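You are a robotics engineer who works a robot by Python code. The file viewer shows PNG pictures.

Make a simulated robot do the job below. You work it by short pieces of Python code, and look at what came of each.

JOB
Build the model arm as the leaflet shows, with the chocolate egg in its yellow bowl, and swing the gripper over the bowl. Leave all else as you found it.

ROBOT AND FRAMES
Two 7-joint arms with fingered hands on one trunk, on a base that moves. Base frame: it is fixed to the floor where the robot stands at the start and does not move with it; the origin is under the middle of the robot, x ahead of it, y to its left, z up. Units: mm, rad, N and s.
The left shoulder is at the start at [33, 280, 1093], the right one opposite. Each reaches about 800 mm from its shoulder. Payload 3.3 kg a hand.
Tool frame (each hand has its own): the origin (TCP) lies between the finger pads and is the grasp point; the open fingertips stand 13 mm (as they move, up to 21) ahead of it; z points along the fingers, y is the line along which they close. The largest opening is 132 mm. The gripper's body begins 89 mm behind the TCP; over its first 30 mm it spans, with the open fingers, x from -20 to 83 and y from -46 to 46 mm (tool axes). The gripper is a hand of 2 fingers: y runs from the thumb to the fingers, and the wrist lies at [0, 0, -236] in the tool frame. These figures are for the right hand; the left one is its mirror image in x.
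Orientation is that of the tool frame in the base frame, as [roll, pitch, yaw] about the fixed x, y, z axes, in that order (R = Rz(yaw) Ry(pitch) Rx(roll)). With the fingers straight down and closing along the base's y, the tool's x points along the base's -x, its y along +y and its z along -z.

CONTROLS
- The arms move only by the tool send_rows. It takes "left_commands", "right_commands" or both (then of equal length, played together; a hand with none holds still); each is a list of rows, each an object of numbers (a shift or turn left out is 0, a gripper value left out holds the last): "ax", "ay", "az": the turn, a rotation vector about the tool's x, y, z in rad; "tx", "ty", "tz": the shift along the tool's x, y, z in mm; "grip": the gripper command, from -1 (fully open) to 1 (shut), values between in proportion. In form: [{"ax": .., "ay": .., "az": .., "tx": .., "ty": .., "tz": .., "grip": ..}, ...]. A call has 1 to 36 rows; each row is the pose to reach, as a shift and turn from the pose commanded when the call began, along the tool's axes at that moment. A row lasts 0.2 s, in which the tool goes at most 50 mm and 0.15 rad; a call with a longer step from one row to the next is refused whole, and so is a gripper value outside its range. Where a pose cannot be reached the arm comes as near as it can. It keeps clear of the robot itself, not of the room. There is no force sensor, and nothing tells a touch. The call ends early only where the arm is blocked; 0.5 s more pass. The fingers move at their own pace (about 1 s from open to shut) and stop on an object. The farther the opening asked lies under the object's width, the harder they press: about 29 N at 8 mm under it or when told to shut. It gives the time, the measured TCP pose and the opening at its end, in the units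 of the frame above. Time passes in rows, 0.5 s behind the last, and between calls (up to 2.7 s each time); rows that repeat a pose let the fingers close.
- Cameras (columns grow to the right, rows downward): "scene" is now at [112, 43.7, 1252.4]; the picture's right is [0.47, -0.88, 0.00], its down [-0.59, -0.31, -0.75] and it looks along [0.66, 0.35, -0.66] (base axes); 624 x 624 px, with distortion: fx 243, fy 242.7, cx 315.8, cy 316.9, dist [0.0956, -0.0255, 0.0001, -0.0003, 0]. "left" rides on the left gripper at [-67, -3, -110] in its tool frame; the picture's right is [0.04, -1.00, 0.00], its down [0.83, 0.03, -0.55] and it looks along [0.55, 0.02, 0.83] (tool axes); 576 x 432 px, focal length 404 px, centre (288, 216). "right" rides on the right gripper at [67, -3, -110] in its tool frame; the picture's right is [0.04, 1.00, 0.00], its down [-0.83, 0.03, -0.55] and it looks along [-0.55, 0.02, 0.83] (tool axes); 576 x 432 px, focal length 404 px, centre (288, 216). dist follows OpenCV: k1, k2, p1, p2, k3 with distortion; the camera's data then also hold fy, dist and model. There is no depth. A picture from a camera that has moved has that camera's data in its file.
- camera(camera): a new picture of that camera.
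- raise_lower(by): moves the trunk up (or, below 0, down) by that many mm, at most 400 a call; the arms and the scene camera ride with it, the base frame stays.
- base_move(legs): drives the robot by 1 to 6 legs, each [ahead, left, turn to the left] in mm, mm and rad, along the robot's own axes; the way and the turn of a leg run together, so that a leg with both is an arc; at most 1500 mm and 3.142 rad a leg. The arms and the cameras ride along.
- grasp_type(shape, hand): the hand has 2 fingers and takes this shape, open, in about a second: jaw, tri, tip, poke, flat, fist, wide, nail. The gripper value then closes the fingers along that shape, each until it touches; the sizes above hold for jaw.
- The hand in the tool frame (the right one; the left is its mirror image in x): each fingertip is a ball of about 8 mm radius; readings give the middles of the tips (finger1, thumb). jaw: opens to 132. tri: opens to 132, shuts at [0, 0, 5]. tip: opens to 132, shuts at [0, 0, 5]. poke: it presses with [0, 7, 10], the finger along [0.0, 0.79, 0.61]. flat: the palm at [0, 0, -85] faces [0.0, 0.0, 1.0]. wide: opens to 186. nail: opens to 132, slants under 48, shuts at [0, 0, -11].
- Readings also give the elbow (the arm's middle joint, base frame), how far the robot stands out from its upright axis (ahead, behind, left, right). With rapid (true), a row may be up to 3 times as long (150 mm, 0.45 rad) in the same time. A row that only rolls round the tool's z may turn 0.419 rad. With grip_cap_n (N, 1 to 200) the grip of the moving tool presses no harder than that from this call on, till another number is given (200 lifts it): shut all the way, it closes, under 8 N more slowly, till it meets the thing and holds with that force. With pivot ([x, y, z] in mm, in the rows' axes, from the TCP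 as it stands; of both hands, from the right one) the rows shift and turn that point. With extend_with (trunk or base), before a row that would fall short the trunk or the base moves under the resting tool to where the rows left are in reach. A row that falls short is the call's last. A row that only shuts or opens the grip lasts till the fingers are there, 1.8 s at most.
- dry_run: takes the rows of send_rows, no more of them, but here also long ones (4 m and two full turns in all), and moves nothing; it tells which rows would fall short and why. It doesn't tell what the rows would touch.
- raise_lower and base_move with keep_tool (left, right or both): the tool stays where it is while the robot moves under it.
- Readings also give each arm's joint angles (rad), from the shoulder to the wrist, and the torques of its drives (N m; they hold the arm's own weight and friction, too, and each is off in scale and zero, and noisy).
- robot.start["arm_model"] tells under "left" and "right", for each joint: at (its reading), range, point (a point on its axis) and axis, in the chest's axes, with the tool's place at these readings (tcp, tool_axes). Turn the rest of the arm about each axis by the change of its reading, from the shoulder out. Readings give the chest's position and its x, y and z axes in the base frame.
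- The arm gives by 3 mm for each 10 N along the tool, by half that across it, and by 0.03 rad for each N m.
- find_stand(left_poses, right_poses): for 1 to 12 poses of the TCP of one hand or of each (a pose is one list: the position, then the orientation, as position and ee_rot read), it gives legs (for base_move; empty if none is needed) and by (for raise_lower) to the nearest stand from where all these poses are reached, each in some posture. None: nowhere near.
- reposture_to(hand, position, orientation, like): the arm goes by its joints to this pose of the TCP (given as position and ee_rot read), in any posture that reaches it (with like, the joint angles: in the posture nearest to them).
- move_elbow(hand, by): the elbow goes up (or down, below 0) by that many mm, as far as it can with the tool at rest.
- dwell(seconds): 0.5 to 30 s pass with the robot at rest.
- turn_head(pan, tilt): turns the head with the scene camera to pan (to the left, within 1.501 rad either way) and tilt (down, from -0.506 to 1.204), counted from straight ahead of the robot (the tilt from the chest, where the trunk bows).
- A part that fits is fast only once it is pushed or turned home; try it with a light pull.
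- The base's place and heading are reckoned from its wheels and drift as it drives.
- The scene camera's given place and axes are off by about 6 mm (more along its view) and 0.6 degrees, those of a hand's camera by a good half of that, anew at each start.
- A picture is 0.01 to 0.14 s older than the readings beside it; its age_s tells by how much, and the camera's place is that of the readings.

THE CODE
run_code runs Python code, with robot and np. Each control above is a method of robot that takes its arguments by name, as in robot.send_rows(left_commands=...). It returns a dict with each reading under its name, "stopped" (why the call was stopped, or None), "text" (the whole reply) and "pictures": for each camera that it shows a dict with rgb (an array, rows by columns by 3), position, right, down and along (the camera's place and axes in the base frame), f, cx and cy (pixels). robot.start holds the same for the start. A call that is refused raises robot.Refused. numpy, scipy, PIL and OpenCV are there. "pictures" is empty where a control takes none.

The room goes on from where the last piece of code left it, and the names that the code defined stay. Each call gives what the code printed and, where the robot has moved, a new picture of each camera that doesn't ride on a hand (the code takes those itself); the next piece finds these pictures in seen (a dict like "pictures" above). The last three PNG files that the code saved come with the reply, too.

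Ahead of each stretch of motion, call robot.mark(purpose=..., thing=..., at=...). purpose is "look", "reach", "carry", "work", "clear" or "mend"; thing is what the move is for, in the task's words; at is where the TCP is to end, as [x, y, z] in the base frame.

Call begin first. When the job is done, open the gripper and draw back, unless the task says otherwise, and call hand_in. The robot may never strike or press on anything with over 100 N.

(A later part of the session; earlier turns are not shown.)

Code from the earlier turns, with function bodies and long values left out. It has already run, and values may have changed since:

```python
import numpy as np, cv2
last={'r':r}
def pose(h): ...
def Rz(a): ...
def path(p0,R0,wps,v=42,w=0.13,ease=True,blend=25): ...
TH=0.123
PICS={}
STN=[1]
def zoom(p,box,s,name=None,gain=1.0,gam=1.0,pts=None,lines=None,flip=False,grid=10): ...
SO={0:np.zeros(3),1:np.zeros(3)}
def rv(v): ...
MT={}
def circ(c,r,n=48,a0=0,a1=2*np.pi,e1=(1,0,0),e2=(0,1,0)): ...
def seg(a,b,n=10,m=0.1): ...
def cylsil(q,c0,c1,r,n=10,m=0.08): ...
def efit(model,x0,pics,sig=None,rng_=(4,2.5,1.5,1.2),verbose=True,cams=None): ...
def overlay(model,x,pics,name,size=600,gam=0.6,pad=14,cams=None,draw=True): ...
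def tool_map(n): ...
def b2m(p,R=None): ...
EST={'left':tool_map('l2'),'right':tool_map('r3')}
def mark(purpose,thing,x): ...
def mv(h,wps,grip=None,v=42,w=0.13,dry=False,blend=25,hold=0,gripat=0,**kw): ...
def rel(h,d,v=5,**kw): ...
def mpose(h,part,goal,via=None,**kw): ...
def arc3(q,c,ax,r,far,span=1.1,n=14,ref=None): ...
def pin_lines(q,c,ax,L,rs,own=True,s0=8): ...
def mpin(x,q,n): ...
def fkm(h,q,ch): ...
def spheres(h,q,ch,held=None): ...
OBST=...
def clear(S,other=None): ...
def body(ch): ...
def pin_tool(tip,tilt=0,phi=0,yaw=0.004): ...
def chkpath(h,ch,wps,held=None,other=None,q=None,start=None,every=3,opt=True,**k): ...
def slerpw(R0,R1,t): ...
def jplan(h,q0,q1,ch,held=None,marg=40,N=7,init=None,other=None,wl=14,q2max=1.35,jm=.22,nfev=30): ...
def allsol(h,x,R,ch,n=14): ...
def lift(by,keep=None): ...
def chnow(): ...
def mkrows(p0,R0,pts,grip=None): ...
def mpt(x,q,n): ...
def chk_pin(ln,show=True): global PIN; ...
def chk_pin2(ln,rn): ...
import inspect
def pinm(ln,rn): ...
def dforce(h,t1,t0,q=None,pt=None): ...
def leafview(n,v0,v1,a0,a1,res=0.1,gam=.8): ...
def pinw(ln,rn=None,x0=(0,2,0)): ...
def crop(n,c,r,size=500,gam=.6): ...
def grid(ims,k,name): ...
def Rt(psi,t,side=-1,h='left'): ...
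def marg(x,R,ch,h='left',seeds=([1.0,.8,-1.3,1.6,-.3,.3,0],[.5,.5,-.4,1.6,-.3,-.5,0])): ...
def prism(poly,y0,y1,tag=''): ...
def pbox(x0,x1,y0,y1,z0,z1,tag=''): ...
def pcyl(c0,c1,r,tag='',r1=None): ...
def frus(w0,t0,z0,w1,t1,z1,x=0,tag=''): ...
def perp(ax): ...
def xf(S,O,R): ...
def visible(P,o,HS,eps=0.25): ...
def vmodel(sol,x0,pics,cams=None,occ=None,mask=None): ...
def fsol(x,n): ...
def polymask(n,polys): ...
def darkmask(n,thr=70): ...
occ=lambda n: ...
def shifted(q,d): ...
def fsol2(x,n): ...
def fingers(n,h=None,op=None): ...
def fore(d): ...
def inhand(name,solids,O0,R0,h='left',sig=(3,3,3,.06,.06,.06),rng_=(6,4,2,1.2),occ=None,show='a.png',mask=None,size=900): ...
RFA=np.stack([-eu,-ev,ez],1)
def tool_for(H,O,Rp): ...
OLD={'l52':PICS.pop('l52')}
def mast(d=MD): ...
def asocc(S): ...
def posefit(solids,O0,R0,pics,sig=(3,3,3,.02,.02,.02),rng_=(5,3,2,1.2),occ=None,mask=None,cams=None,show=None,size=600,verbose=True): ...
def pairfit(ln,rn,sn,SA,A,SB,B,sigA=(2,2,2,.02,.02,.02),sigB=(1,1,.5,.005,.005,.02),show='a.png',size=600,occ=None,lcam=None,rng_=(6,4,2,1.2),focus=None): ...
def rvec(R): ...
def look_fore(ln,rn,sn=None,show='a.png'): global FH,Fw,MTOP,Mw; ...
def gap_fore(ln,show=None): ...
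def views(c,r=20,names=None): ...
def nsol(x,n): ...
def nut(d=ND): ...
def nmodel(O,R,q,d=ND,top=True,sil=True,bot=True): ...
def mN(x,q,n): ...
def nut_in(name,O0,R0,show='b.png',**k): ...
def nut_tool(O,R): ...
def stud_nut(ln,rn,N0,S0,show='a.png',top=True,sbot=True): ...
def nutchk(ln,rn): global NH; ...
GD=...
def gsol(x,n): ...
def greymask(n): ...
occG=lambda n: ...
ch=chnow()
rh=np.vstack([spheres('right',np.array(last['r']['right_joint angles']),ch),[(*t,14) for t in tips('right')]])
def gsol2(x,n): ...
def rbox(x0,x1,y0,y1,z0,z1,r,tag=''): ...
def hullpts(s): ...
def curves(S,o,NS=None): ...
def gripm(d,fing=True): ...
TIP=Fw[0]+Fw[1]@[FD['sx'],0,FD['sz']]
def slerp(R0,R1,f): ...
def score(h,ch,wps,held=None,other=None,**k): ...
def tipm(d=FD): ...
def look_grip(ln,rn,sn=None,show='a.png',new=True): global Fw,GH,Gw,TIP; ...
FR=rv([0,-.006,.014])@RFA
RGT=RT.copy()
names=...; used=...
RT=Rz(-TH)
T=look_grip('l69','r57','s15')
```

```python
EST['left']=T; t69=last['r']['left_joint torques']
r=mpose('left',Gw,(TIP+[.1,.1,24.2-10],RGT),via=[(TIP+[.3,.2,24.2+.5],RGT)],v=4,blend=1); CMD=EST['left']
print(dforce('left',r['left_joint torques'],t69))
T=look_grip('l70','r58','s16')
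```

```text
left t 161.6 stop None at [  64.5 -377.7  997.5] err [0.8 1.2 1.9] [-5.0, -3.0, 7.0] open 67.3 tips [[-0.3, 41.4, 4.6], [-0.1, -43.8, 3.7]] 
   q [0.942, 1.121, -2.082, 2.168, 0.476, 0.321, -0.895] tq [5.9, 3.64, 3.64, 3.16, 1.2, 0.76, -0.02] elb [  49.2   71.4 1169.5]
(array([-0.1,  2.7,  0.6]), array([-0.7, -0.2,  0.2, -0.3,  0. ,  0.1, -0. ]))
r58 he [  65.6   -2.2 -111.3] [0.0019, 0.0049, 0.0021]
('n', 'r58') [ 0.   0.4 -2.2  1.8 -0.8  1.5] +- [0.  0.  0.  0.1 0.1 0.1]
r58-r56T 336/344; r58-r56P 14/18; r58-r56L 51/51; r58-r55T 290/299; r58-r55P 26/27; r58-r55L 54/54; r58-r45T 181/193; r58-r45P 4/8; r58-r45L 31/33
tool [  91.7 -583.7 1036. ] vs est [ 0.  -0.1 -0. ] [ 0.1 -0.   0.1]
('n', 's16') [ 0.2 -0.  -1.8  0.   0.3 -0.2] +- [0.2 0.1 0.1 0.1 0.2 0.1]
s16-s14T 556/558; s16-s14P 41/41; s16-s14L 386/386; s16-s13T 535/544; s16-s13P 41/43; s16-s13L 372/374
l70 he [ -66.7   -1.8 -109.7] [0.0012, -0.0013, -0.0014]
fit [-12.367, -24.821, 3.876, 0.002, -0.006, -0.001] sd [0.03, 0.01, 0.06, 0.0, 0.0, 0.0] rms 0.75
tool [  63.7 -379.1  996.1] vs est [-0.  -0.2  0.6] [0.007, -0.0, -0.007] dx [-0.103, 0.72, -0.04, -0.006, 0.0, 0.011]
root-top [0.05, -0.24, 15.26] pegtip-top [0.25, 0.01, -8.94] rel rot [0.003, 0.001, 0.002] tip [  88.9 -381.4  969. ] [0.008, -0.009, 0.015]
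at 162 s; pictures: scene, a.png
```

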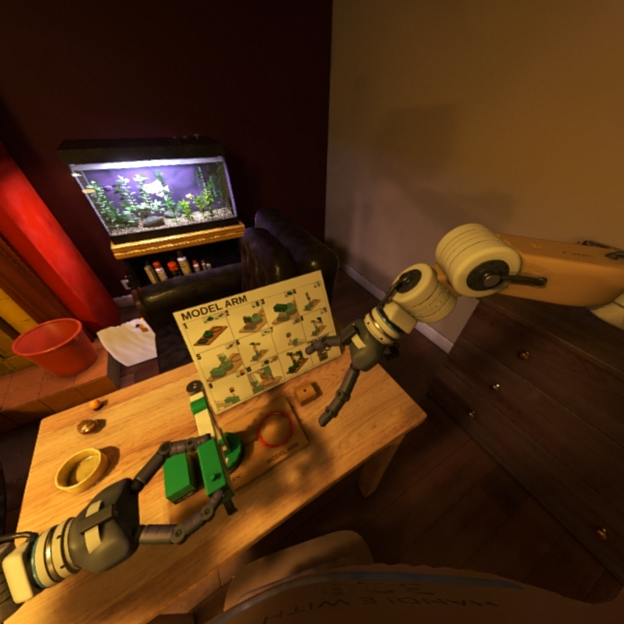

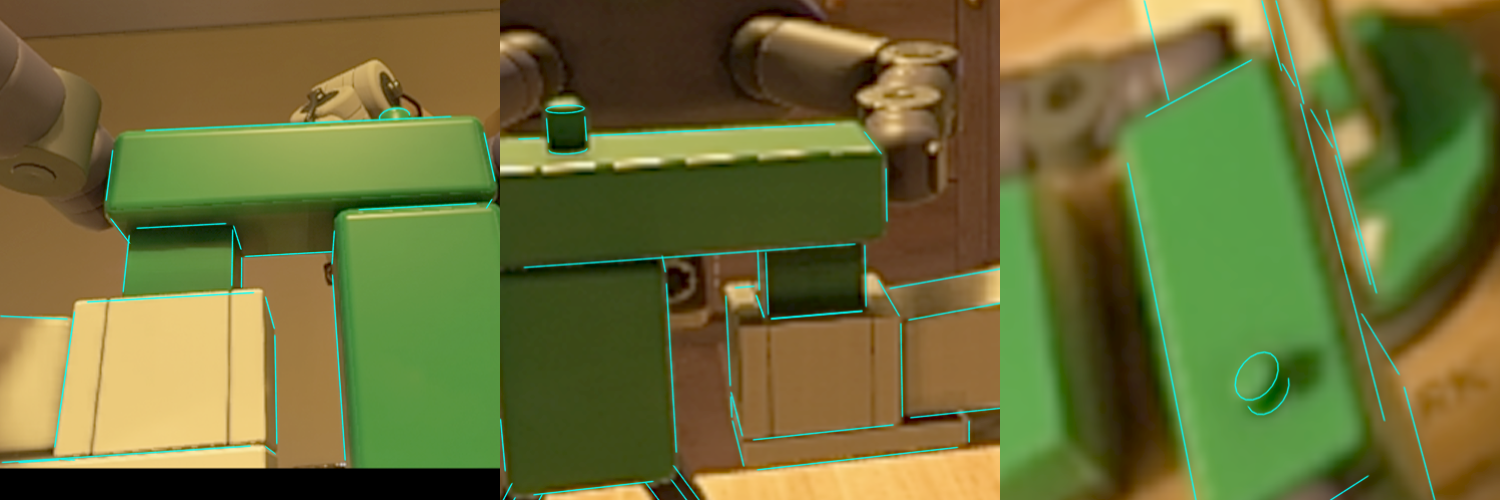

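```python
EST['left']=CMD; t70=last['r']['left_joint torques']
mark('work','gripper (press home in the forearm)',T[0]-[0,0,14.3])
r=rel('left',[0,0,-18.5],v=6); CMD=EST['left']; print(dforce('left',r['left_joint torques'],t70))
EST['left']=(T[0]-[0,0,15],T[1])
T=look_grip('l71','r59','s17')
```

```text
left t 162.9 stop None at [  64.3 -377.9  982. ] err [0.5 0.9 4.9] [-19.0, 3.0, 9.0] open 67.3 tips [[-0.3, 41.4, 4.6], [-0.1, -43.8, 3.7]] 
   q [0.894, 1.08, -2.075, 2.098, 0.513, 0.361, -0.894] tq [3.61, 4.19, 0.77, -0.07, -0.84, -1.01, 0.01] elb [  51.2   65.3 1156.1]
(array([ -0.4,  -1.7, -10.3]), array([ 0.2,  0. , -0. , -0. , -0. ,  0. ,  0. ]))
r59 he [  65.6   -2.1 -111.2] [0.0019, 0.0047, 0.0019]
('n', 'r59') [ 0.   0.3 -2.2  1.7 -0.8  1.3] +- [0.  0.  0.  0.1 0.1 0.1]
r59-r56T 319/336; r59-r56P 14/20; r59-r56L 51/52; r59-r55T 270/284; r59-r55P 23/26; r59-r55L 53/54; r59-r45T 160/179; r59-r45P 3/11; r59-r45L 31/33
tool [  91.5 -583.7 1036. ] vs est [-0.3 -0.   0. ] [ 0.1 -0.3 -0. ]
('n', 's17') [ 0.2  0.1 -1.8 -0.   0.3 -0.2] +- [0.2 0.1 0.1 0.1 0.2 0.1]
s17-s14T 555/555; s17-s14P 33/33; s17-s14L 388/388; s17-s13T 534/548; s17-s13P 40/41; s17-s13L 369/374
l71 he [ -65.4   -1.4 -109. ] [0.0004, 0.0001, -0.0015]
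fit [-12.783, -24.775, 3.574, -0.003, -0.0, 0.002] sd [0.06, 0.02, 0.08, 0.0, 0.0, 0.0] rms 0.69
tool [  63.4 -379.6  982.3] vs est [-0.3 -0.6  1.2] [0.019, 0.002, 0.008] dx [-0.179, 0.087, 1.142, -0.007, 0.002, 0.008]
root-top [-0.08, 0.39, 1.05] pegtip-top [-0.04, 0.58, -23.15] rel rot [0.003, 0.01, 0.01] tip [  88.6 -381.9  968.9] [0.005, -0.011, 0.02]
at 163 s; pictures: scene, a.png
```

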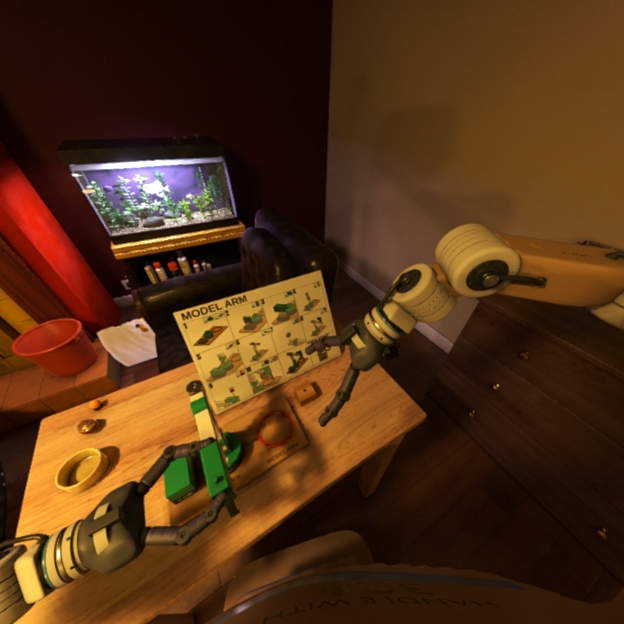

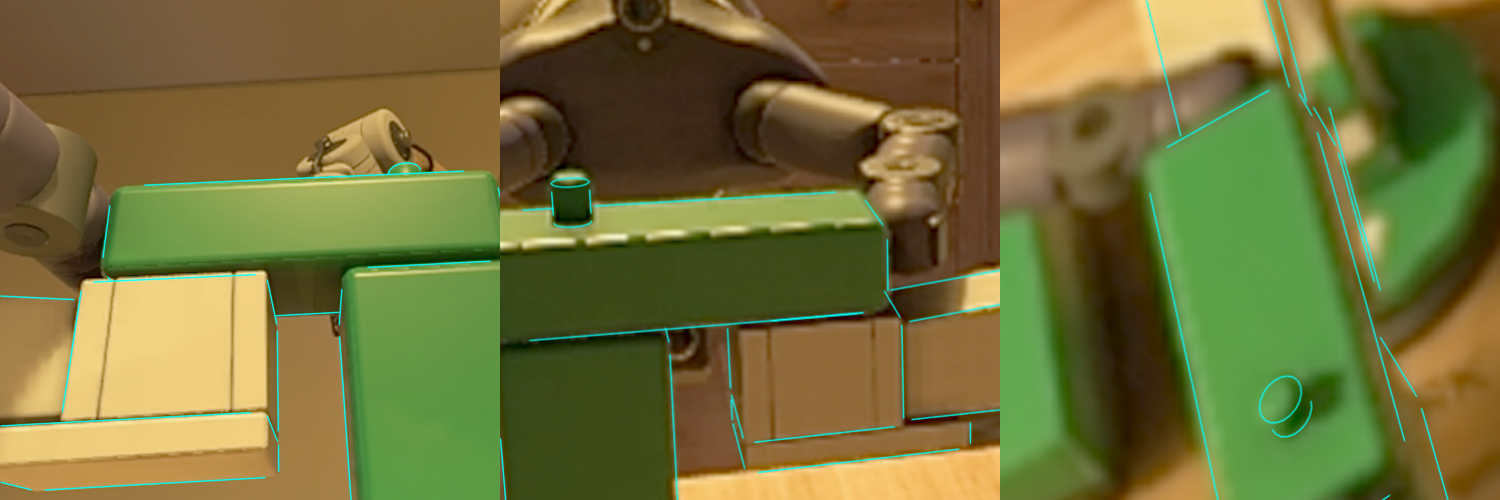

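```python
EST['left']=CMD
mark('work','gripper (light pull to check it holds)',T[0]+[0,0,1])
r=rel('left',[0,0,7.3],v=5); CMD=EST['left']; print(dforce('left',r['left_joint torques'],t70))
EST['left']=(T[0]+[0,0,1.5],T[1])
T=look_grip('l72','r60','s18')
grid([zoom(OLD[n],(270,40,470,200),3.7,gam=.6,flip=True) for n in ('l71','l72')],2,'b.png')
```

```text
left t 163.7 stop None at [  64.3 -378.1  983. ] err [ 0.6  0.7 -1.4] [-8.0, 6.0, 11.0] open 67.3 tips [[-0.3, 41.4, 4.6], [-0.1, -43.8, 3.7]] 
   q [0.904, 1.093, -2.073, 2.115, 0.497, 0.346, -0.892] tq [7.56, 3.75, 4.31, 3.8, 1.55, 0.85, -0.1] elb [  52.5   70.3 1161.3]
(array([ 0.8, -0.8,  1.5]), array([ 1. ,  0.3, -0.1,  0.2, -0.1, -0.1, -0.1]))
r60 he [  65.6   -2.  -111.4] [0.0035, 0.0048, 0.0025]
('n', 'r60') [ 0.   0.4 -2.3  1.8 -0.8  1.5] +- [0.  0.  0.  0.1 0.1 0.1]
r60-r56T 312/330; r60-r56P 16/20; r60-r56L 51/53; r60-r55T 256/276; r60-r55P 27/27; r60-r55L 53/54; r60-r45T 167/179; r60-r45P 3/5; r60-r45L 31/33
tool [  91.9 -583.8 1035.8] vs est [ 0.5 -0.1 -0.2] [0.3 0.7 0.1]
('n', 's18') [ 0.3 -0.1 -1.6  0.1  0.5 -0.2] +- [0.2 0.1 0.1 0.1 0.2 0.1]
s18-s14T 559/559; s18-s14P 37/37; s18-s14L 387/387; s18-s13T 527/545; s18-s13P 42/46; s18-s13L 367/376
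l72 he [ -66.5   -2.8 -109.9] [0.0012, -0.0013, -0.0016]
fit [-12.501, -24.694, 3.845, -0.003, 0.004, -0.002] sd [0.05, 0.02, 0.07, 0.0, 0.0, 0.0] rms 0.65
tool [  63.9 -379.2  982.5] vs est [ 0.6  0.4 -1.4] [0.009, 0.001, 0.006] dx [-0.241, 0.277, 0.226, -0.013, 0.0, 0.01]
root-top [-0.01, 0.58, 1.03] pegtip-top [-0.1, 0.73, -23.17] rel rot [0.0, 0.011, 0.007] tip [  89.  -381.9  969.2] [0.006, -0.008, 0.02]
at 164 s; pictures: scene, a.png, b.png
```

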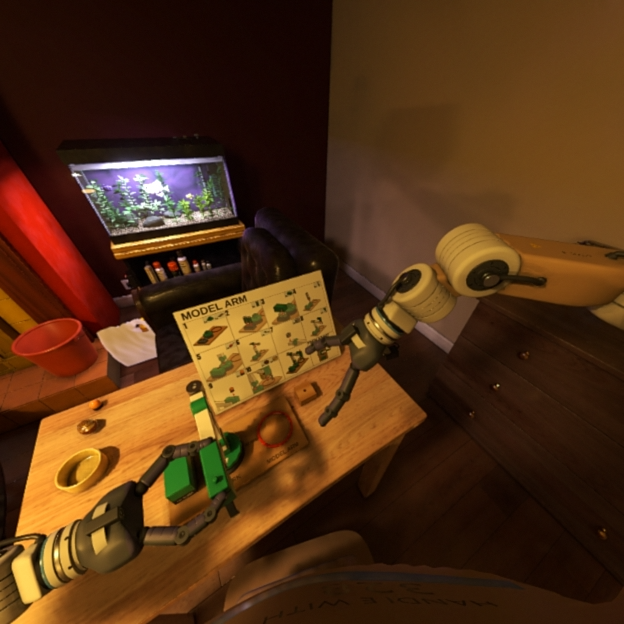

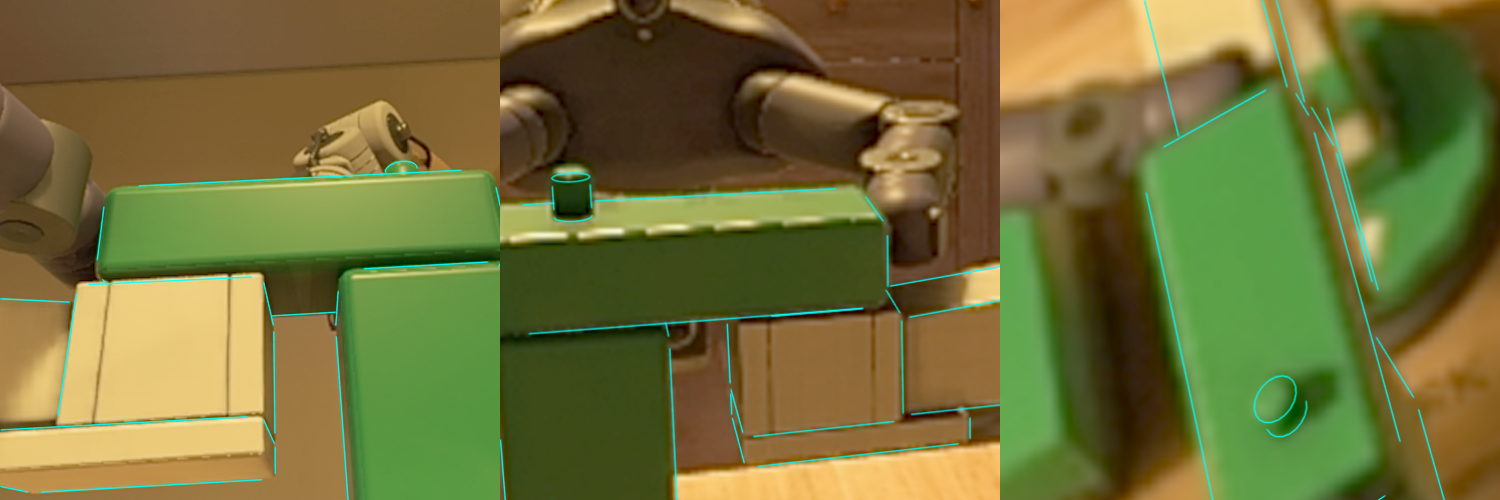

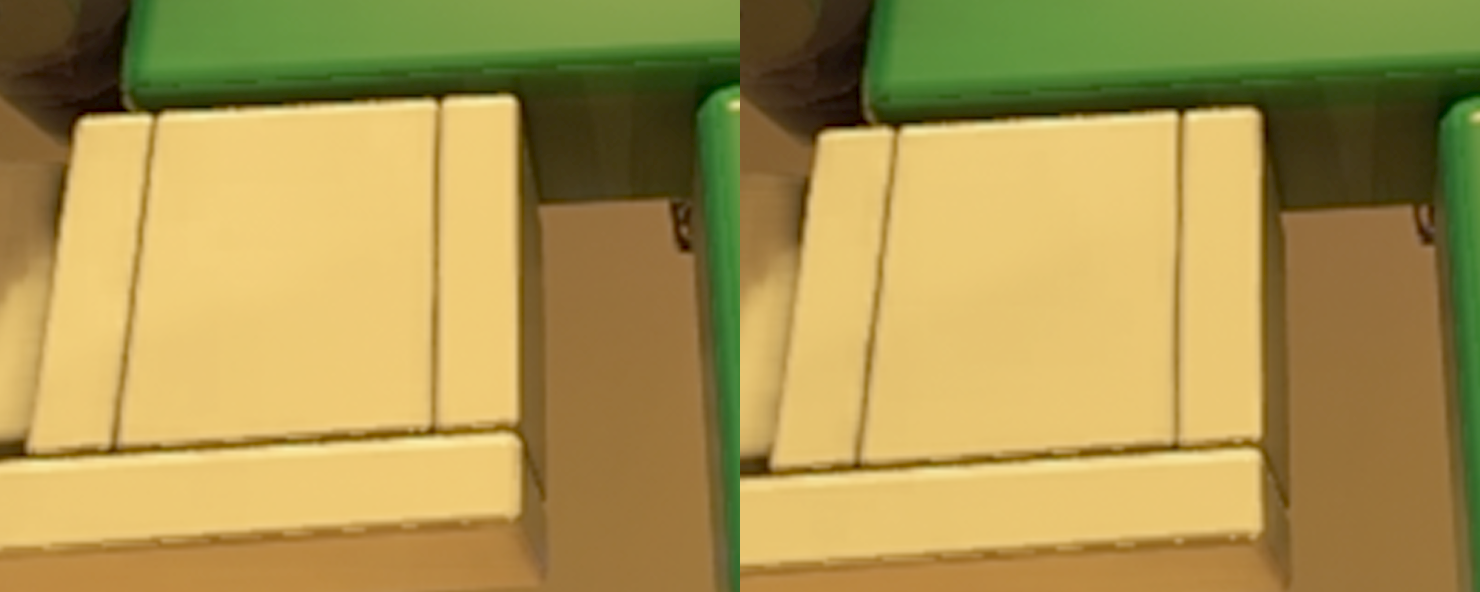

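```python
EST['left']=CMD
r=rel('left',[0,0,2.2],v=5); CMD=EST['left']; print(dforce('left',r['left_joint torques'],t70))
EST['left']=(T[0]+[0,0,.5],T[1])
T=look_grip('l73','r61','s19',show=None)
grid([zoom(OLD[n],(270,40,470,200),3.7,gam=.6,flip=True) for n in ('l72','l73')],2,'b.png')
cB=np.array([485,-112,776.]); vs=views(cB); print(vs)
grid([crop(n,cB,30,size=250) for n in ([n for n in vs if n[0]=='l'][:12]+['r55','r22','r49','s13','s3','s4'])],6,'a.png')
```

```text
left t 164.1 stop None at [  64.3 -376.2  984.4] err [ 0.5  2.6 -2.2] [-5.0, 9.0, 10.0] open 67.3 tips [[-0.3, 41.4, 4.6], [-0.1, -43.8, 3.7]] 
   q [0.909, 1.1, -2.073, 2.124, 0.489, 0.342, -0.89] tq [8.92, 3.27, 6.03, 6.62, 2.79, 2.39, -0.15] elb [  50.2   69.1 1160.5]
(array([-0.3,  1.1,  9.4]), array([ 0.9,  0.4, -0.1,  0.3, -0.1, -0.1, -0.1]))
r61 he [  66.2   -2.6 -111.7] [0.0002, 0.0022, 0.0015]
('n', 'r61') [-0.1  1.  -2.5  1.2 -1.7  1.1] +- [0.  0.  0.  0.1 0.1 0.1]
r61-r56T 292/329; r61-r56P 8/16; r61-r56L 49/52; r61-r55T 239/269; r61-r55P 20/28; r61-r55L 51/53; r61-r45T 164/178; r61-r45P 3/7; r61-r45L 31/33
tool [  92.1 -584.1 1035.8] vs est [ 0.2 -0.3 -0. ] [ 0.3 -0.  -0.2]
('n', 's19') [ 0.1 -0.1 -1.7  0.2  0.3 -0.1] +- [0.2 0.1 0.1 0.1 0.2 0.1]
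s19-s14T 556/559; s19-s14P 32/33; s19-s14L 388/388; s19-s13T 540/551; s19-s13P 41/45; s19-s13L 373/379
l73 he [ -66.4   -2.2 -110.3] [-0.0004, -0.0015, 0.0001]
fit [-12.885, -24.752, 4.13, 0.006, 0.007, -0.003] sd [0.05, 0.02, 0.07, 0.0, 0.0, 0.0] rms 0.67
tool [  64.  -378.3  983.1] vs est [0.1 0.9 0.1] [0.014, -0.001, -0.001] dx [-0.247, 0.32, 0.143, -0.009, -0.002, 0.007]
root-top [-0.02, 0.59, 1.03] pegtip-top [-0.15, 0.73, -23.17] rel rot [-0.0, 0.011, 0.01] tip [  89.1 -381.4  969.4] [0.006, -0.006, 0.015]
['l10', 'l11', 'l16', 'l15', 'l14', 'r10', 'r11', 'r13', 'r15', 'r16', 'r17', 'r20', 'r21', 'r22', 'r23', 'r24', 'r25', 'r26', 'r27', 'r12', 'r14', 'r18', 'r19', 'r2', 'r3', 'r4', 'r5', 'r6', 'r7', 'r8', 'r9', 'r28', 'r45', 'r46', 'r47', 'r54', 'r48', 'r49', 'r50', 'r51', 'r52', 'r53', 'r55', 'r56', 'r57', 'r58', 'r59', 'r60', 'r61', 's4', 'r29', 'r30', 'r31', 'r32', 'r33', 'r34', 'r35', 'r36', 'r37', 'r38', 'r39', 'r40', 'r41', 'r42', 'r43', 'r44', 's10', 's11', 's12', 's7', 's8', 's9', 's13', 's14', 's15', 's16', 's17', 's18', 's19', 's3', 's2']
at 164 s; pictures: scene, b.png, a.png
```

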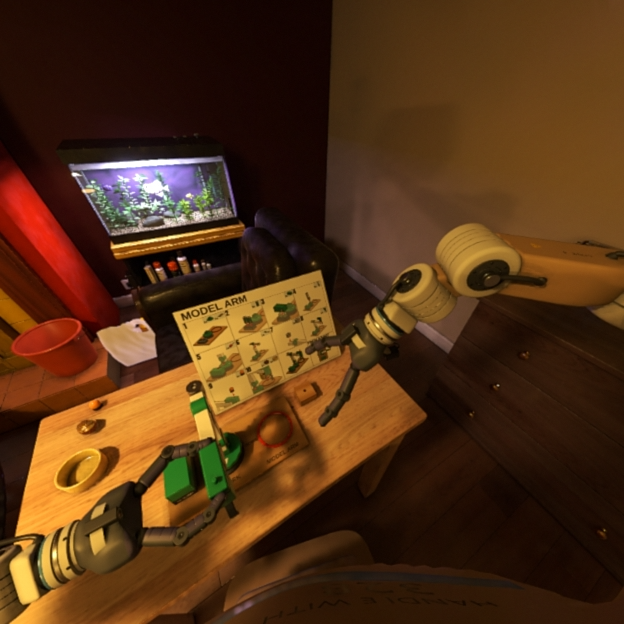

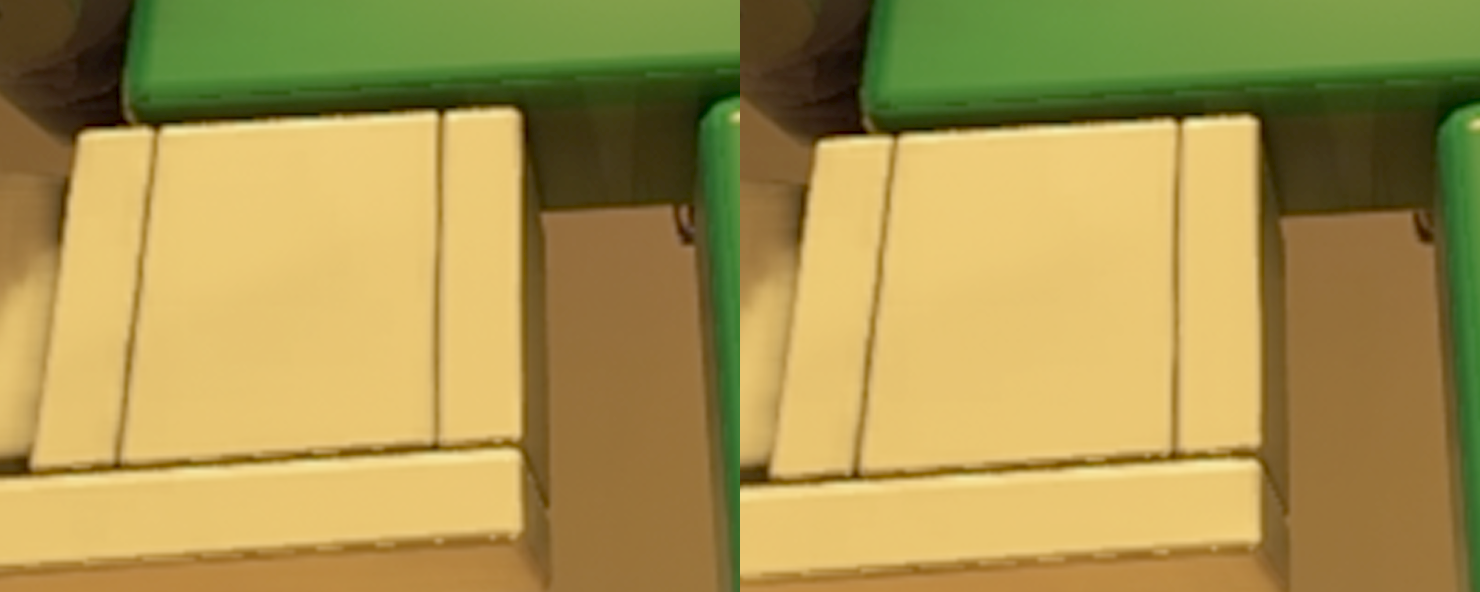

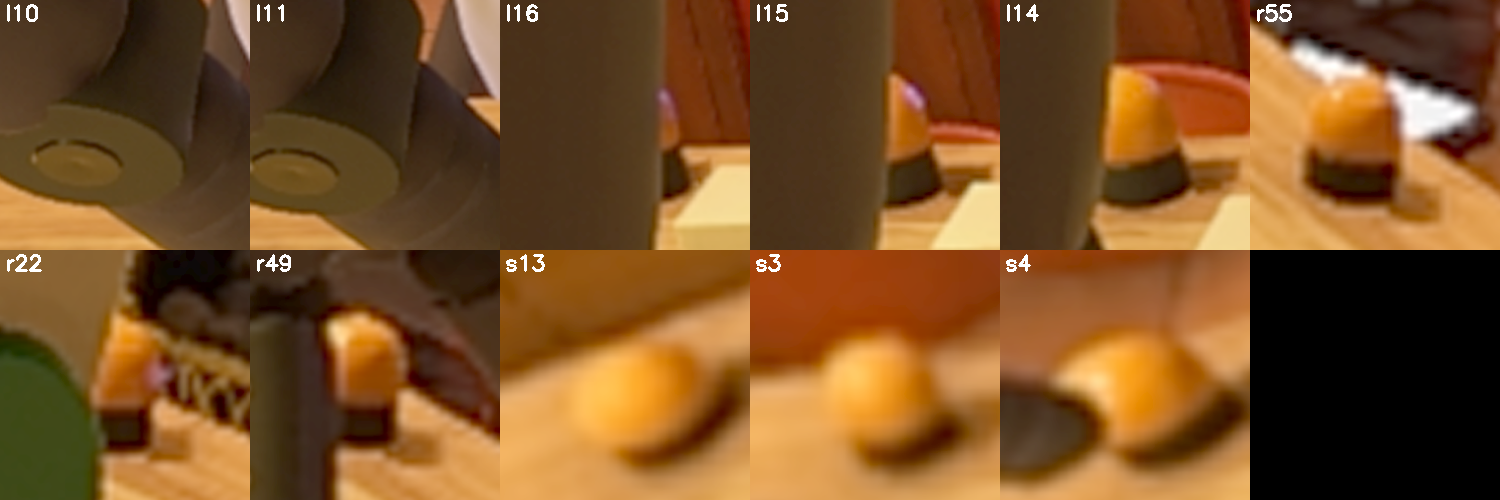

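```python
BD=dict(r0=10.,h0=11.,r=10.6,hc=21.)
def bmodel(O,R,q,d=BD,parts='sbdj',s0=.5):
    T=lambda L:O+np.array(L)@R.T; ax=R[:,2]; o=R.T@(q['position']-O); a=np.arctan2(o[1],o[0]); out=[]
    if 's' in parts: out+=cylsil(q,O+ax*s0,O+ax*(d['h0']-2),d['r0'],n=6)
    if 'c' in parts: out+=cylsil(q,O+ax*(d['h0']+.5),O+ax*d['hc'],d['r'],n=6)
    if 'b' in parts: out.append(T(circ([0,0,.2],d['r0']-.2,16,a-1.1,a+1.1)))
    if 'j' in parts: out.append(T(circ([0,0,d['h0']],d['r'],16,a-1.1,a+1.1)))
    if 'd' in parts:
        c=O+ax*d['hc']; v=c-q['position']; D=np.linalg.norm(v); v/=D; e2=ax-v*(v@ax); e2/=np.linalg.norm(e2); e1=np.cross(v,e2); r=d['r']
        out.append(circ(c-v*r*r/D,r*np.sqrt(1-r*r/D/D),24,.25,np.pi-.25,e1,e2))
    return out
def mB(x,q,n): return bmodel(np.array([x[0],x[1],761.3]),np.eye(3),q,dict(r0=x[2],h0=x[3],r=x[4],hc=x[5]),'sbdjc' if n[0]=='r' else 'bdj')
pics=['r55','r45','l14','s13','s3']
xB=efit(mB,[485,-112,10,11,10.6,21],pics,sig=[3,3,1,2,1,2],rng_=(3,2,1.2)); overlay(mB,xB,pics+['r22'],'a.png',size=400,pad=6)
cE=np.array([423,-101,778.]); print(views(cE)[:8]); cW=np.array([298,-108,781.]); print(views(cW)[:8])
grid([crop(n,cE,35,size=375) for n in ['r55','r49','s13','s3']]+[crop(n,cW,65,size=375) for n in ['l66','r22','s13','s3']],4,'b.png')
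```

```text
fit [479.395, -114.784, 10.311, 11.086, 10.208, 19.483] sd [0.16, 0.17, 0.13, 0.14, 0.13, 0.22] rms 0.54
['l10', 'l11', 'l7', 'l6', 'l5', 'l18', 'l16', 'l15']
['l17', 'l66', 'l15', 'l14', 'l3', 'l2', 'r10', 'r11']
at 164 s; pictures: a.png, b.png
```

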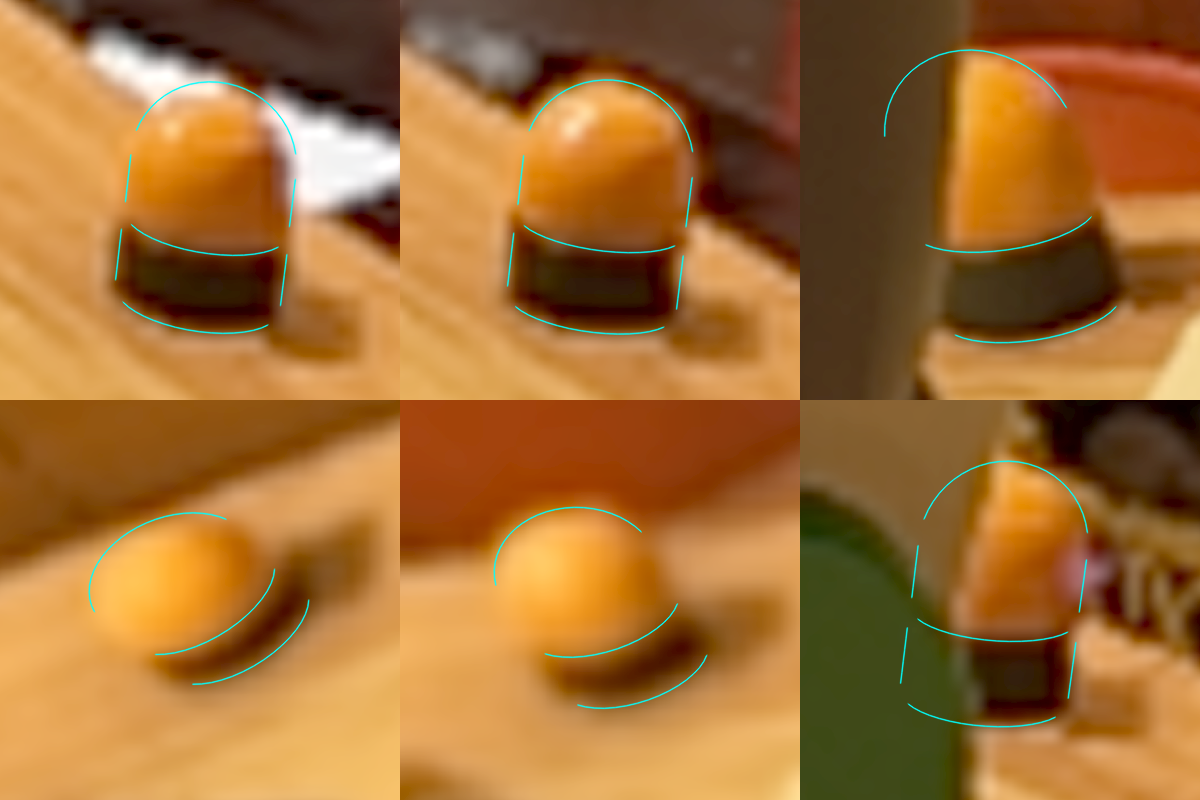

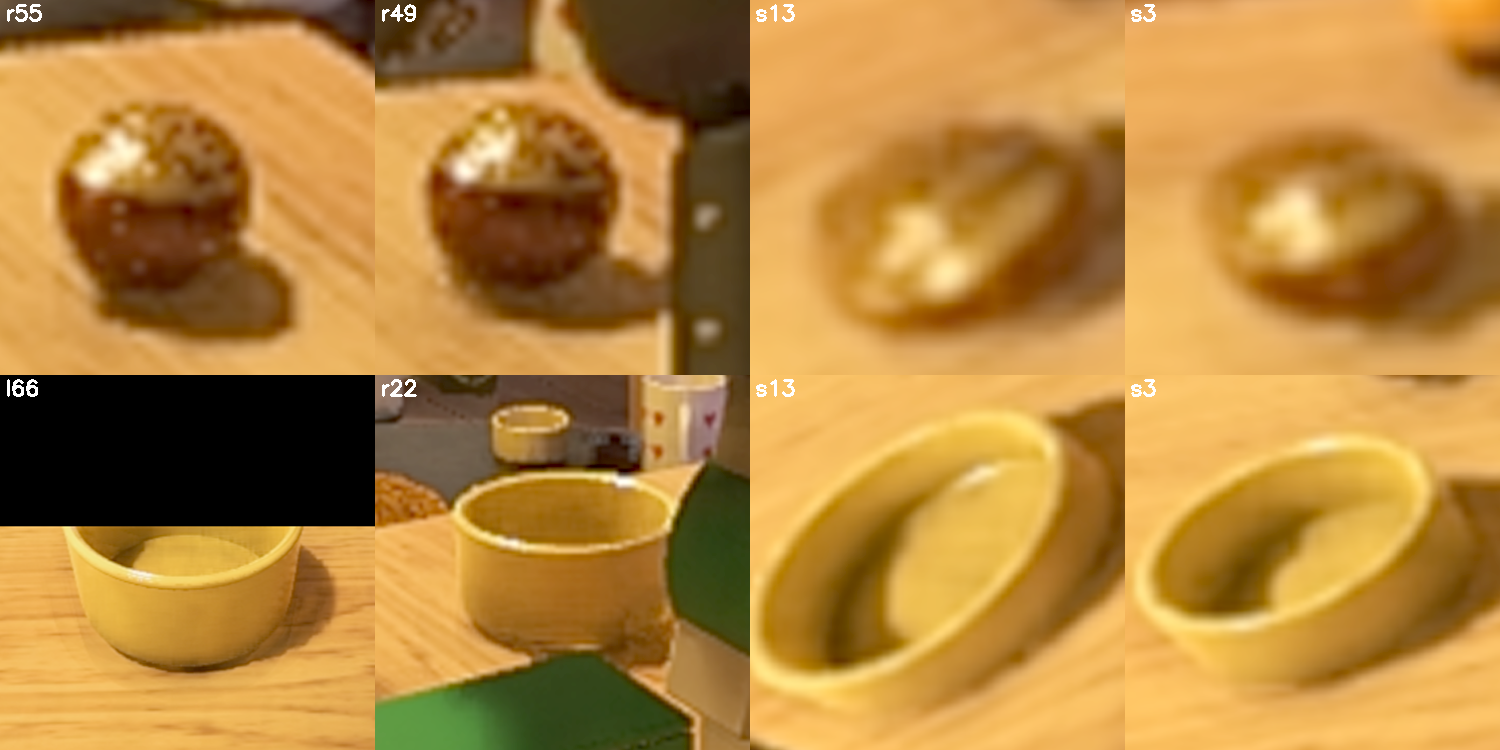

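```python
def wmodel(O,R,q,d,parts='rsb'):
    T=lambda L:O+np.array(L)@R.T; ax=R[:,2]; o=R.T@(q['position']-O); a=np.arctan2(o[1],o[0]); out=[]
    if 'r' in parts: out+=[T(circ([0,0,d['h']-.5],d['ro']-.8,30,a+np.pi-1.4,a+np.pi+1.4)),T(circ([0,0,d['h']-.5],d['ri']+.8,30,a-1.2,a+1.2))]
    if 's' in parts:
        for L0,L1 in zip(cylsil(q,O+ax*7,O+ax*8,d['rb'],n=2),cylsil(q,O+ax*(d['h']-6),O+ax*(d['h']-5),d['ro']-.7,n=2)): out.append(seg(L0[0],L1[0],10,0))
    if 'b' in parts: out.append(T(circ([0,0,1.5],d['rb']-1.5,24,a-1.0,a+1.0)))
    return out
wk=['h','ro','ri','rb']
def mW(x,q,n): return wmodel(np.array([x[0],x[1],761.3]),np.eye(3),q,dict(zip(wk,x[2:])),{'r22':'r','l66':'sb','l67':'b'}.get(n,'rsb'))
pics=['l66','r22','s13','s3','s11']
xW=efit(mW,[298,-108,38,39,35,37],pics,sig=[4,4,4,3,3,3],rng_=(5,3,2,1.2)); overlay(mW,xW,pics,'a.png',size=400,pad=6)
def ell(q,c,Re,ab,n=40):
    A=Re@np.diag(ab); o=np.linalg.solve(A,q['position']-c); D=np.linalg.norm(o); d=o/D; e1=np.linalg.solve(A,q['right']); e1-=d*(d@e1); e1/=np.linalg.norm(e1); e2=np.cross(d,e1)
    return c+circ(d/D,np.sqrt(1-1/D/D),n,0,2*np.pi,e1,e2)@A.T
def mE(x,q,n): return [ell(q,np.array([x[0],x[1],761.3+x[3]]),Rz(x[4]),[x[2],x[3],x[3]])]
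pics=['r55','r49','r22','s13','s3']
xE=efit(mE,[420,-101,22,17,1.2],pics,sig=[4,4,3,2,1],rng_=(4,3,2,1.2)); overlay(mE,xE,pics,'b.png',size=400,pad=6)
OBST['bowl']=[(xW[0]+30*np.cos(a),xW[1]+30*np.sin(a),786,15) for a in np.arange(8)*np.pi/4]; OBST['egg']=[(xE[0],xE[1],779,21)]; OBST['beacon']=[]
GO,GR=Gw[0]-[0,0,.1],rv([0,0,.018])@RFA; BST=GO+GR@[GD['ux'],0,GD['bz']]; print(BST)
OBST['mgrip']=[(*(GO+GR@np.array(a[:3],float)),a[3]) for a in [(0,0,9,17),(22,0,9,17),(45,0,9,19),(44,0,-15,21),(44,0,-35,21),(20,0,-70,8),(69,0,-70,8),(25,0,-98,7),(64,0,-98,7)]]
for t in (.65,.75):
    for ps in (-.3,0,.3):
        Rb=Rt(ps,t,-1); g=np.array([xB[0],xB[1],774.5])-4.5*Rb[:,2]; mm,qq,el=marg(g,Rb,ch); c=clear(spheres('left',np.array(qq),ch))[:-2]; print(t,ps,mm,qq,el,round(c.min()),c.argmin())
    for ps in (-2.7,-2.5,-2.3): 
        Rb=Rt(ps,t,-1); mm,qq,el=marg(BST+[0,0,17],Rb,ch); c=clear(spheres('left',np.array(qq),ch))[:-2]; print('   ',t,ps,mm,qq,el,round(c.min()),c.argmin(),marg(BST+[0,0,42],Rb,ch)[0])
```

```text
fit [299.289, -109.446, 40.441, 35.792, 37.397, 37.868] sd [0.17, 0.07, 0.14, 0.12, 0.25, 0.14] rms 0.66
fit [414.933, -104.063, 22.547, 16.264, 0.648] sd [0.24, 0.29, 0.61, 0.15, 0.03] rms 0.65
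[  44.4 -381.6  989.6]
0.65 -0.3 0.05 [1.05, 0.54, -1.78, 0.4, -0.28, 0.2, 0.12] [126.0, -82.0, 1127.0] 18 11
0.65 0 0.23 [0.79, 0.5, -0.69, 0.58, -0.39, -0.45, -0.51] [103.0, -77.0, 1093.0] 7 11
0.65 0.3 0.19 [0.81, 0.39, -0.66, 0.54, -0.21, -0.67, -0.39] [106.0, -109.0, 1089.0] 15 16
    0.65 -2.7 0.58 [1.8, 0.51, -1.91, 1.94, -0.88, 0.62, -0.86] [161.0, -100.0, 1313.0] 22 16 0.56
    0.65 -2.5 0.46 [1.73, 0.63, -1.82, 2.06, -0.88, 0.48, -0.68] [156.0, -66.0, 1296.0] 18 16 0.43
    0.65 -2.3 0.33 [1.66, 0.73, -1.74, 2.18, -0.87, 0.32, -0.48] [149.0, -39.0, 1281.0] 16 16 0.31
0.75 -0.3 0.21 [0.92, 0.63, -1.45, 0.56, -0.23, 0.07, -0.13] [110.0, -54.0, 1114.0] 4 11
0.75 0 0.37 [0.69, 0.54, -0.72, 0.72, -0.25, -0.44, -0.49] [84.0, -62.0, 1077.0] -6 11
0.75 0.3 0.31 [0.74, 0.42, -0.77, 0.66, -0.09, -0.67, -0.32] [92.0, -97.0, 1075.0] 10 14
    0.75 -2.7 0.6 [1.74, 0.53, -1.91, 1.87, -0.86, 0.7, -0.93] [162.0, -93.0, 1299.0] 20 16 0.61
    0.75 -2.5 0.51 [1.68, 0.67, -1.82, 2.01, -0.84, 0.55, -0.75] [154.0, -55.0, 1282.0] 19 16 0.48
    0.75 -2.3 0.37 [1.56, 0.79, -1.67, 2.14, -0.87, 0.38, -0.58] [143.0, -23.0, 1258.0] 16 16 0.35
at 164 s; pictures: a.png, b.png
```

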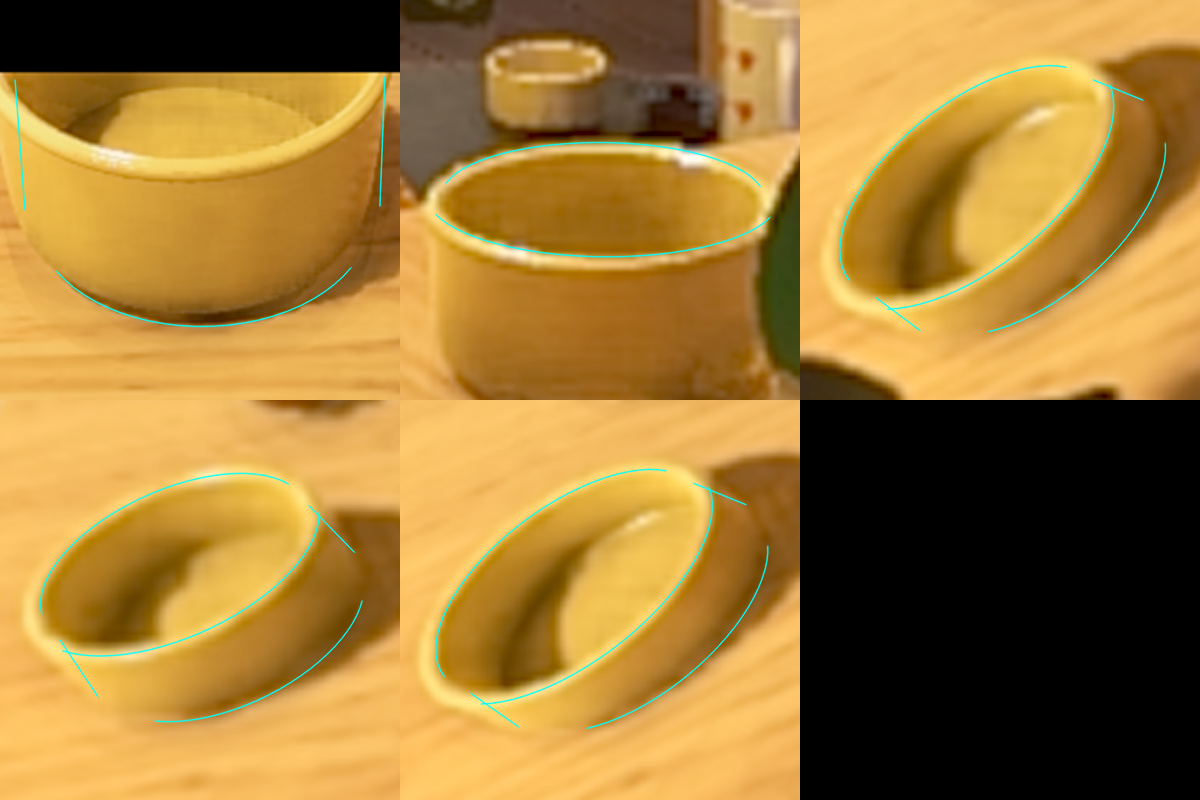

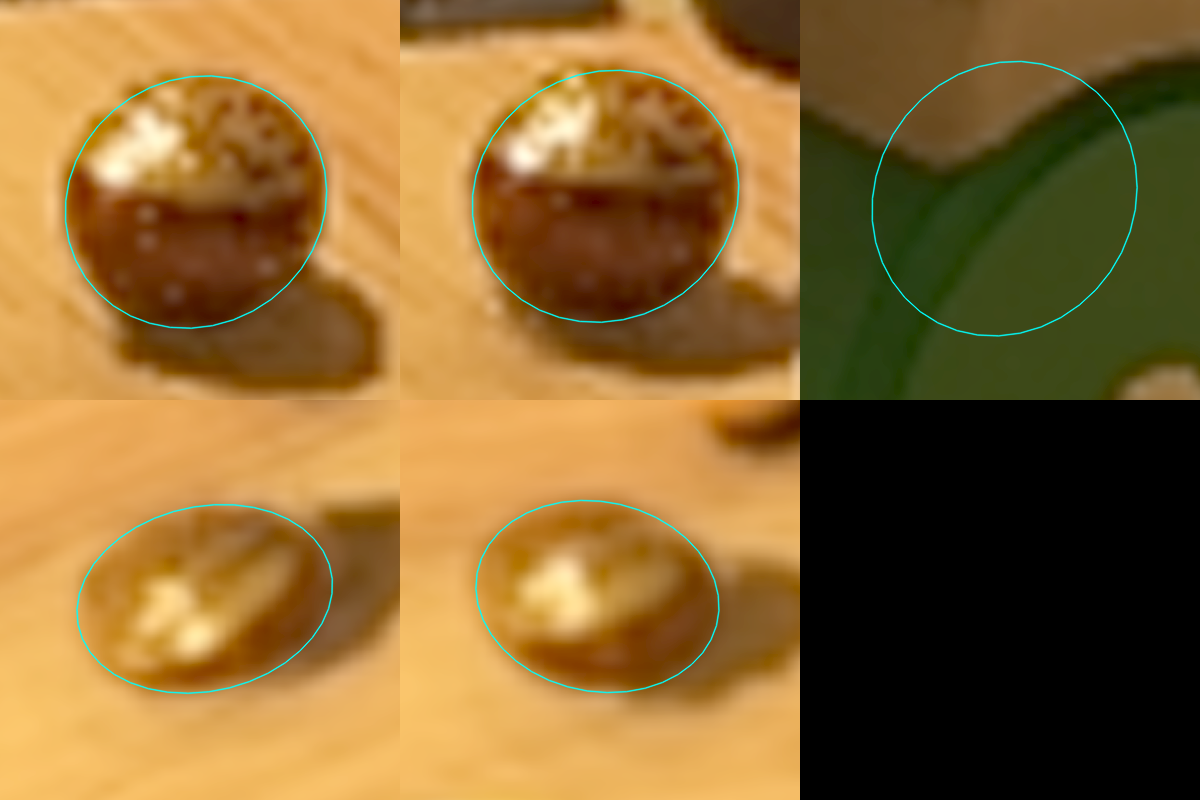

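```python
Rb=Rt(.3,.7,-1); Gb=np.array([xB[0],xB[1],775.])-4.5*Rb[:,2]
p,R=CMD; p=p-[0,0,3.2]; EST['left']=(p,R)
wps=[(p+[4,48,0],R),(np.array([300,-215,925.]),slerp(R,Rb,.65)),(Gb+[-32,-10,70],Rb),(Gb+[-10,-3,15],Rb)]
q=chkpath('left',ch,wps,other=rh,every=2); print(mv('left',wps,dry=True))
Rb2=Rt(-2.5,.7,-1); Pb=BST+[0,0,13.7]-4.5*Rb2[:,2]
w2=[(Gb,Rb),(Gb+[-12,-4,70],Rb),(np.array([290,-290,1040.]),slerp(Rb,Rb2,.5)),(Pb+[30,30,42],Rb2),(Pb+[0,0,22],Rb2)]
q=chkpath('left',ch,w2,other=rh,every=2,q=q,start=wps[-1])
print(robot.dry_run(left_commands=mkrows(p,R,path(p,R,wps+w2+[(Pb,Rb2)],v=80,w=.25)))['text'][:600])
```

```text
19 rows
0 e 0 m 0.40 [0.87, 1.18, -2.01, 2.11, 0.43, 0.43, -0.89] [66.0, -357.0, 983.0] elb [38.0, 82.0, 1169.0] clr -8 17
2 e 0 m 0.41 [0.75, 1.3, -1.9, 2.11, 0.47, 0.41, -0.8] [100.0, -315.0, 975.0] elb [11.0, 105.0, 1184.0] clr 30 17
4 e 0 m 0.38 [0.67, 1.34, -1.81, 2.13, 0.53, 0.22, -0.67] [146.0, -292.0, 964.0] elb [2.0, 111.0, 1188.0] clr 52 17
6 e 0 m 0.35 [0.64, 1.35, -1.72, 2.16, 0.55, -0.03, -0.55] [192.0, -269.0, 952.0] elb [-0.0, 112.0, 1189.0] clr 66 17
8 e 0 m 0.34 [0.65, 1.32, -1.64, 2.17, 0.5, -0.32, -0.4] [238.0, -246.0, 941.0] elb [6.0, 108.0, 1186.0] clr 85 15
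10 e 0 m 0.38 [0.73, 1.27, -1.55, 2.14, 0.32, -0.61, -0.18] [284.0, -223.0, 929.0] elb [22.0, 98.0, 1181.0] clr 98 13
12 e 0 m 0.53 [0.84, 1.17, -1.47, 1.98, -0.03, -0.8, 0.16] [335.0, -193.0, 906.0] elb [48.0, 77.0, 1173.0] clr 101 18
14 e 0 m 0.82 [0.93, 0.99, -1.37, 1.69, -0.44, -0.86, 0.48] [389.0, -160.0, 878.0] elb [81.0, 38.0, 1159.0] clr 74 18
16 e 0 m 0.80 [1.0, 0.74, -1.29, 1.2, -0.66, -0.83, 0.56] [441.0, -128.0, 847.0] elb [115.0, -26.0, 1144.0] clr 38 18
18 e 0 m 0.75 [0.97, 0.57, -1.37, 0.79, -0.44, -0.62, 0.39] [467.0, -119.0, 793.0] elb [120.0, -73.0, 1122.0] clr 10 16
19 every row is in reach
True
26 rows
0 e 0 m 0.65 [0.98, 0.52, -1.36, 0.69, -0.42, -0.58, 0.36] [473.0, -117.0, 789.0] elb [122.0, -85.0, 1120.0] clr 13 16
2 e 0 m 0.81 [1.02, 0.73, -1.28, 1.14, -0.65, -0.76, 0.47] [458.0, -126.0, 856.0] elb [119.0, -29.0, 1149.0] clr 53 18
4 e 0 m 0.74 [1.04, 0.89, -1.28, 1.47, -0.72, -0.72, 0.42] [426.0, -157.0, 891.0] elb [104.0, 12.0, 1168.0] clr 84 18
6 e 0 m 0.69 [1.08, 1.01, -1.28, 1.69, -0.78, -0.61, 0.33] [394.0, -189.0, 926.0] elb [93.0, 38.0, 1188.0] clr 129 18
8 e 0 m 0.62 [1.15, 1.08, -1.27, 1.84, -0.84, -0.46, 0.24] [362.0, -220.0, 961.0] elb [86.0, 53.0, 1207.0] clr 119 13
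10 e 0 m 0.55 [1.26, 1.12, -1.28, 1.92, -0.92, -0.28, 0.14] [330.0, -251.0, 996.0] elb [85.0, 59.0, 1225.0] clr 101 15
12 e 0 m 0.47 [1.39, 1.11, -1.3, 1.96, -0.99, -0.09, 0.04] [298.0, -282.0, 1031.0] elb [91.0, 55.0, 1243.0] clr 84 17
14 e 0 m 0.47 [1.46, 1.11, -1.36, 1.97, -0.99, 0.1, -0.13] [260.0, -298.0, 1041.0] elb [91.0, 56.0, 1254.0] clr 70 17
16 e 0 m 0.47 [1.53, 1.09, -1.43, 1.97, -1.0, 0.26, -0.3] [221.0, -309.0, 1043.0] elb [95.0, 52.0, 1261.0] clr 66 18
18 e 0 m 0.45 [1.6, 1.04, -1.52, 1.97, -1.01, 0.4, -0.46] [182.0, -320.0, 1044.0] elb [105.0, 40.0, 1271.0] clr 61 18
20 e 0 m 0.45 [1.68, 0.96, -1.62, 1.97, -1.02, 0.52, -0.61] [143.0, -331.0, 1046.0] elb [119.0, 20.0, 1283.0] clr 61 18
22 e 0 m 0.46 [1.76, 0.84, -1.71, 1.97, -1.01, 0.63, -0.73] [104.0, -342.0, 1048.0] elb [134.0, -9.0, 1299.0] clr 47 18
24 e 0 m 0.50 [1.77, 0.71, -1.77, 2.02, -0.93, 0.62, -0.73] [60.0, -366.0, 1038.0] elb [149.0, -45.0, 1304.0] clr 28 18
25 e 0 m 0.47 [1.74, 0.67, -1.78, 2.05, -0.89, 0.56, -0.68] [47.0, -380.0, 1029.0] elb [153.0, -56.0, 1299.0] clr 21 17
every row is in reach
left fingertips at the last pose, as now bent (base frame): [[439.0, -142.0, 1007.0], [498.0, -203.0, 1008.0]]
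at 164 s; pictures: scene
```

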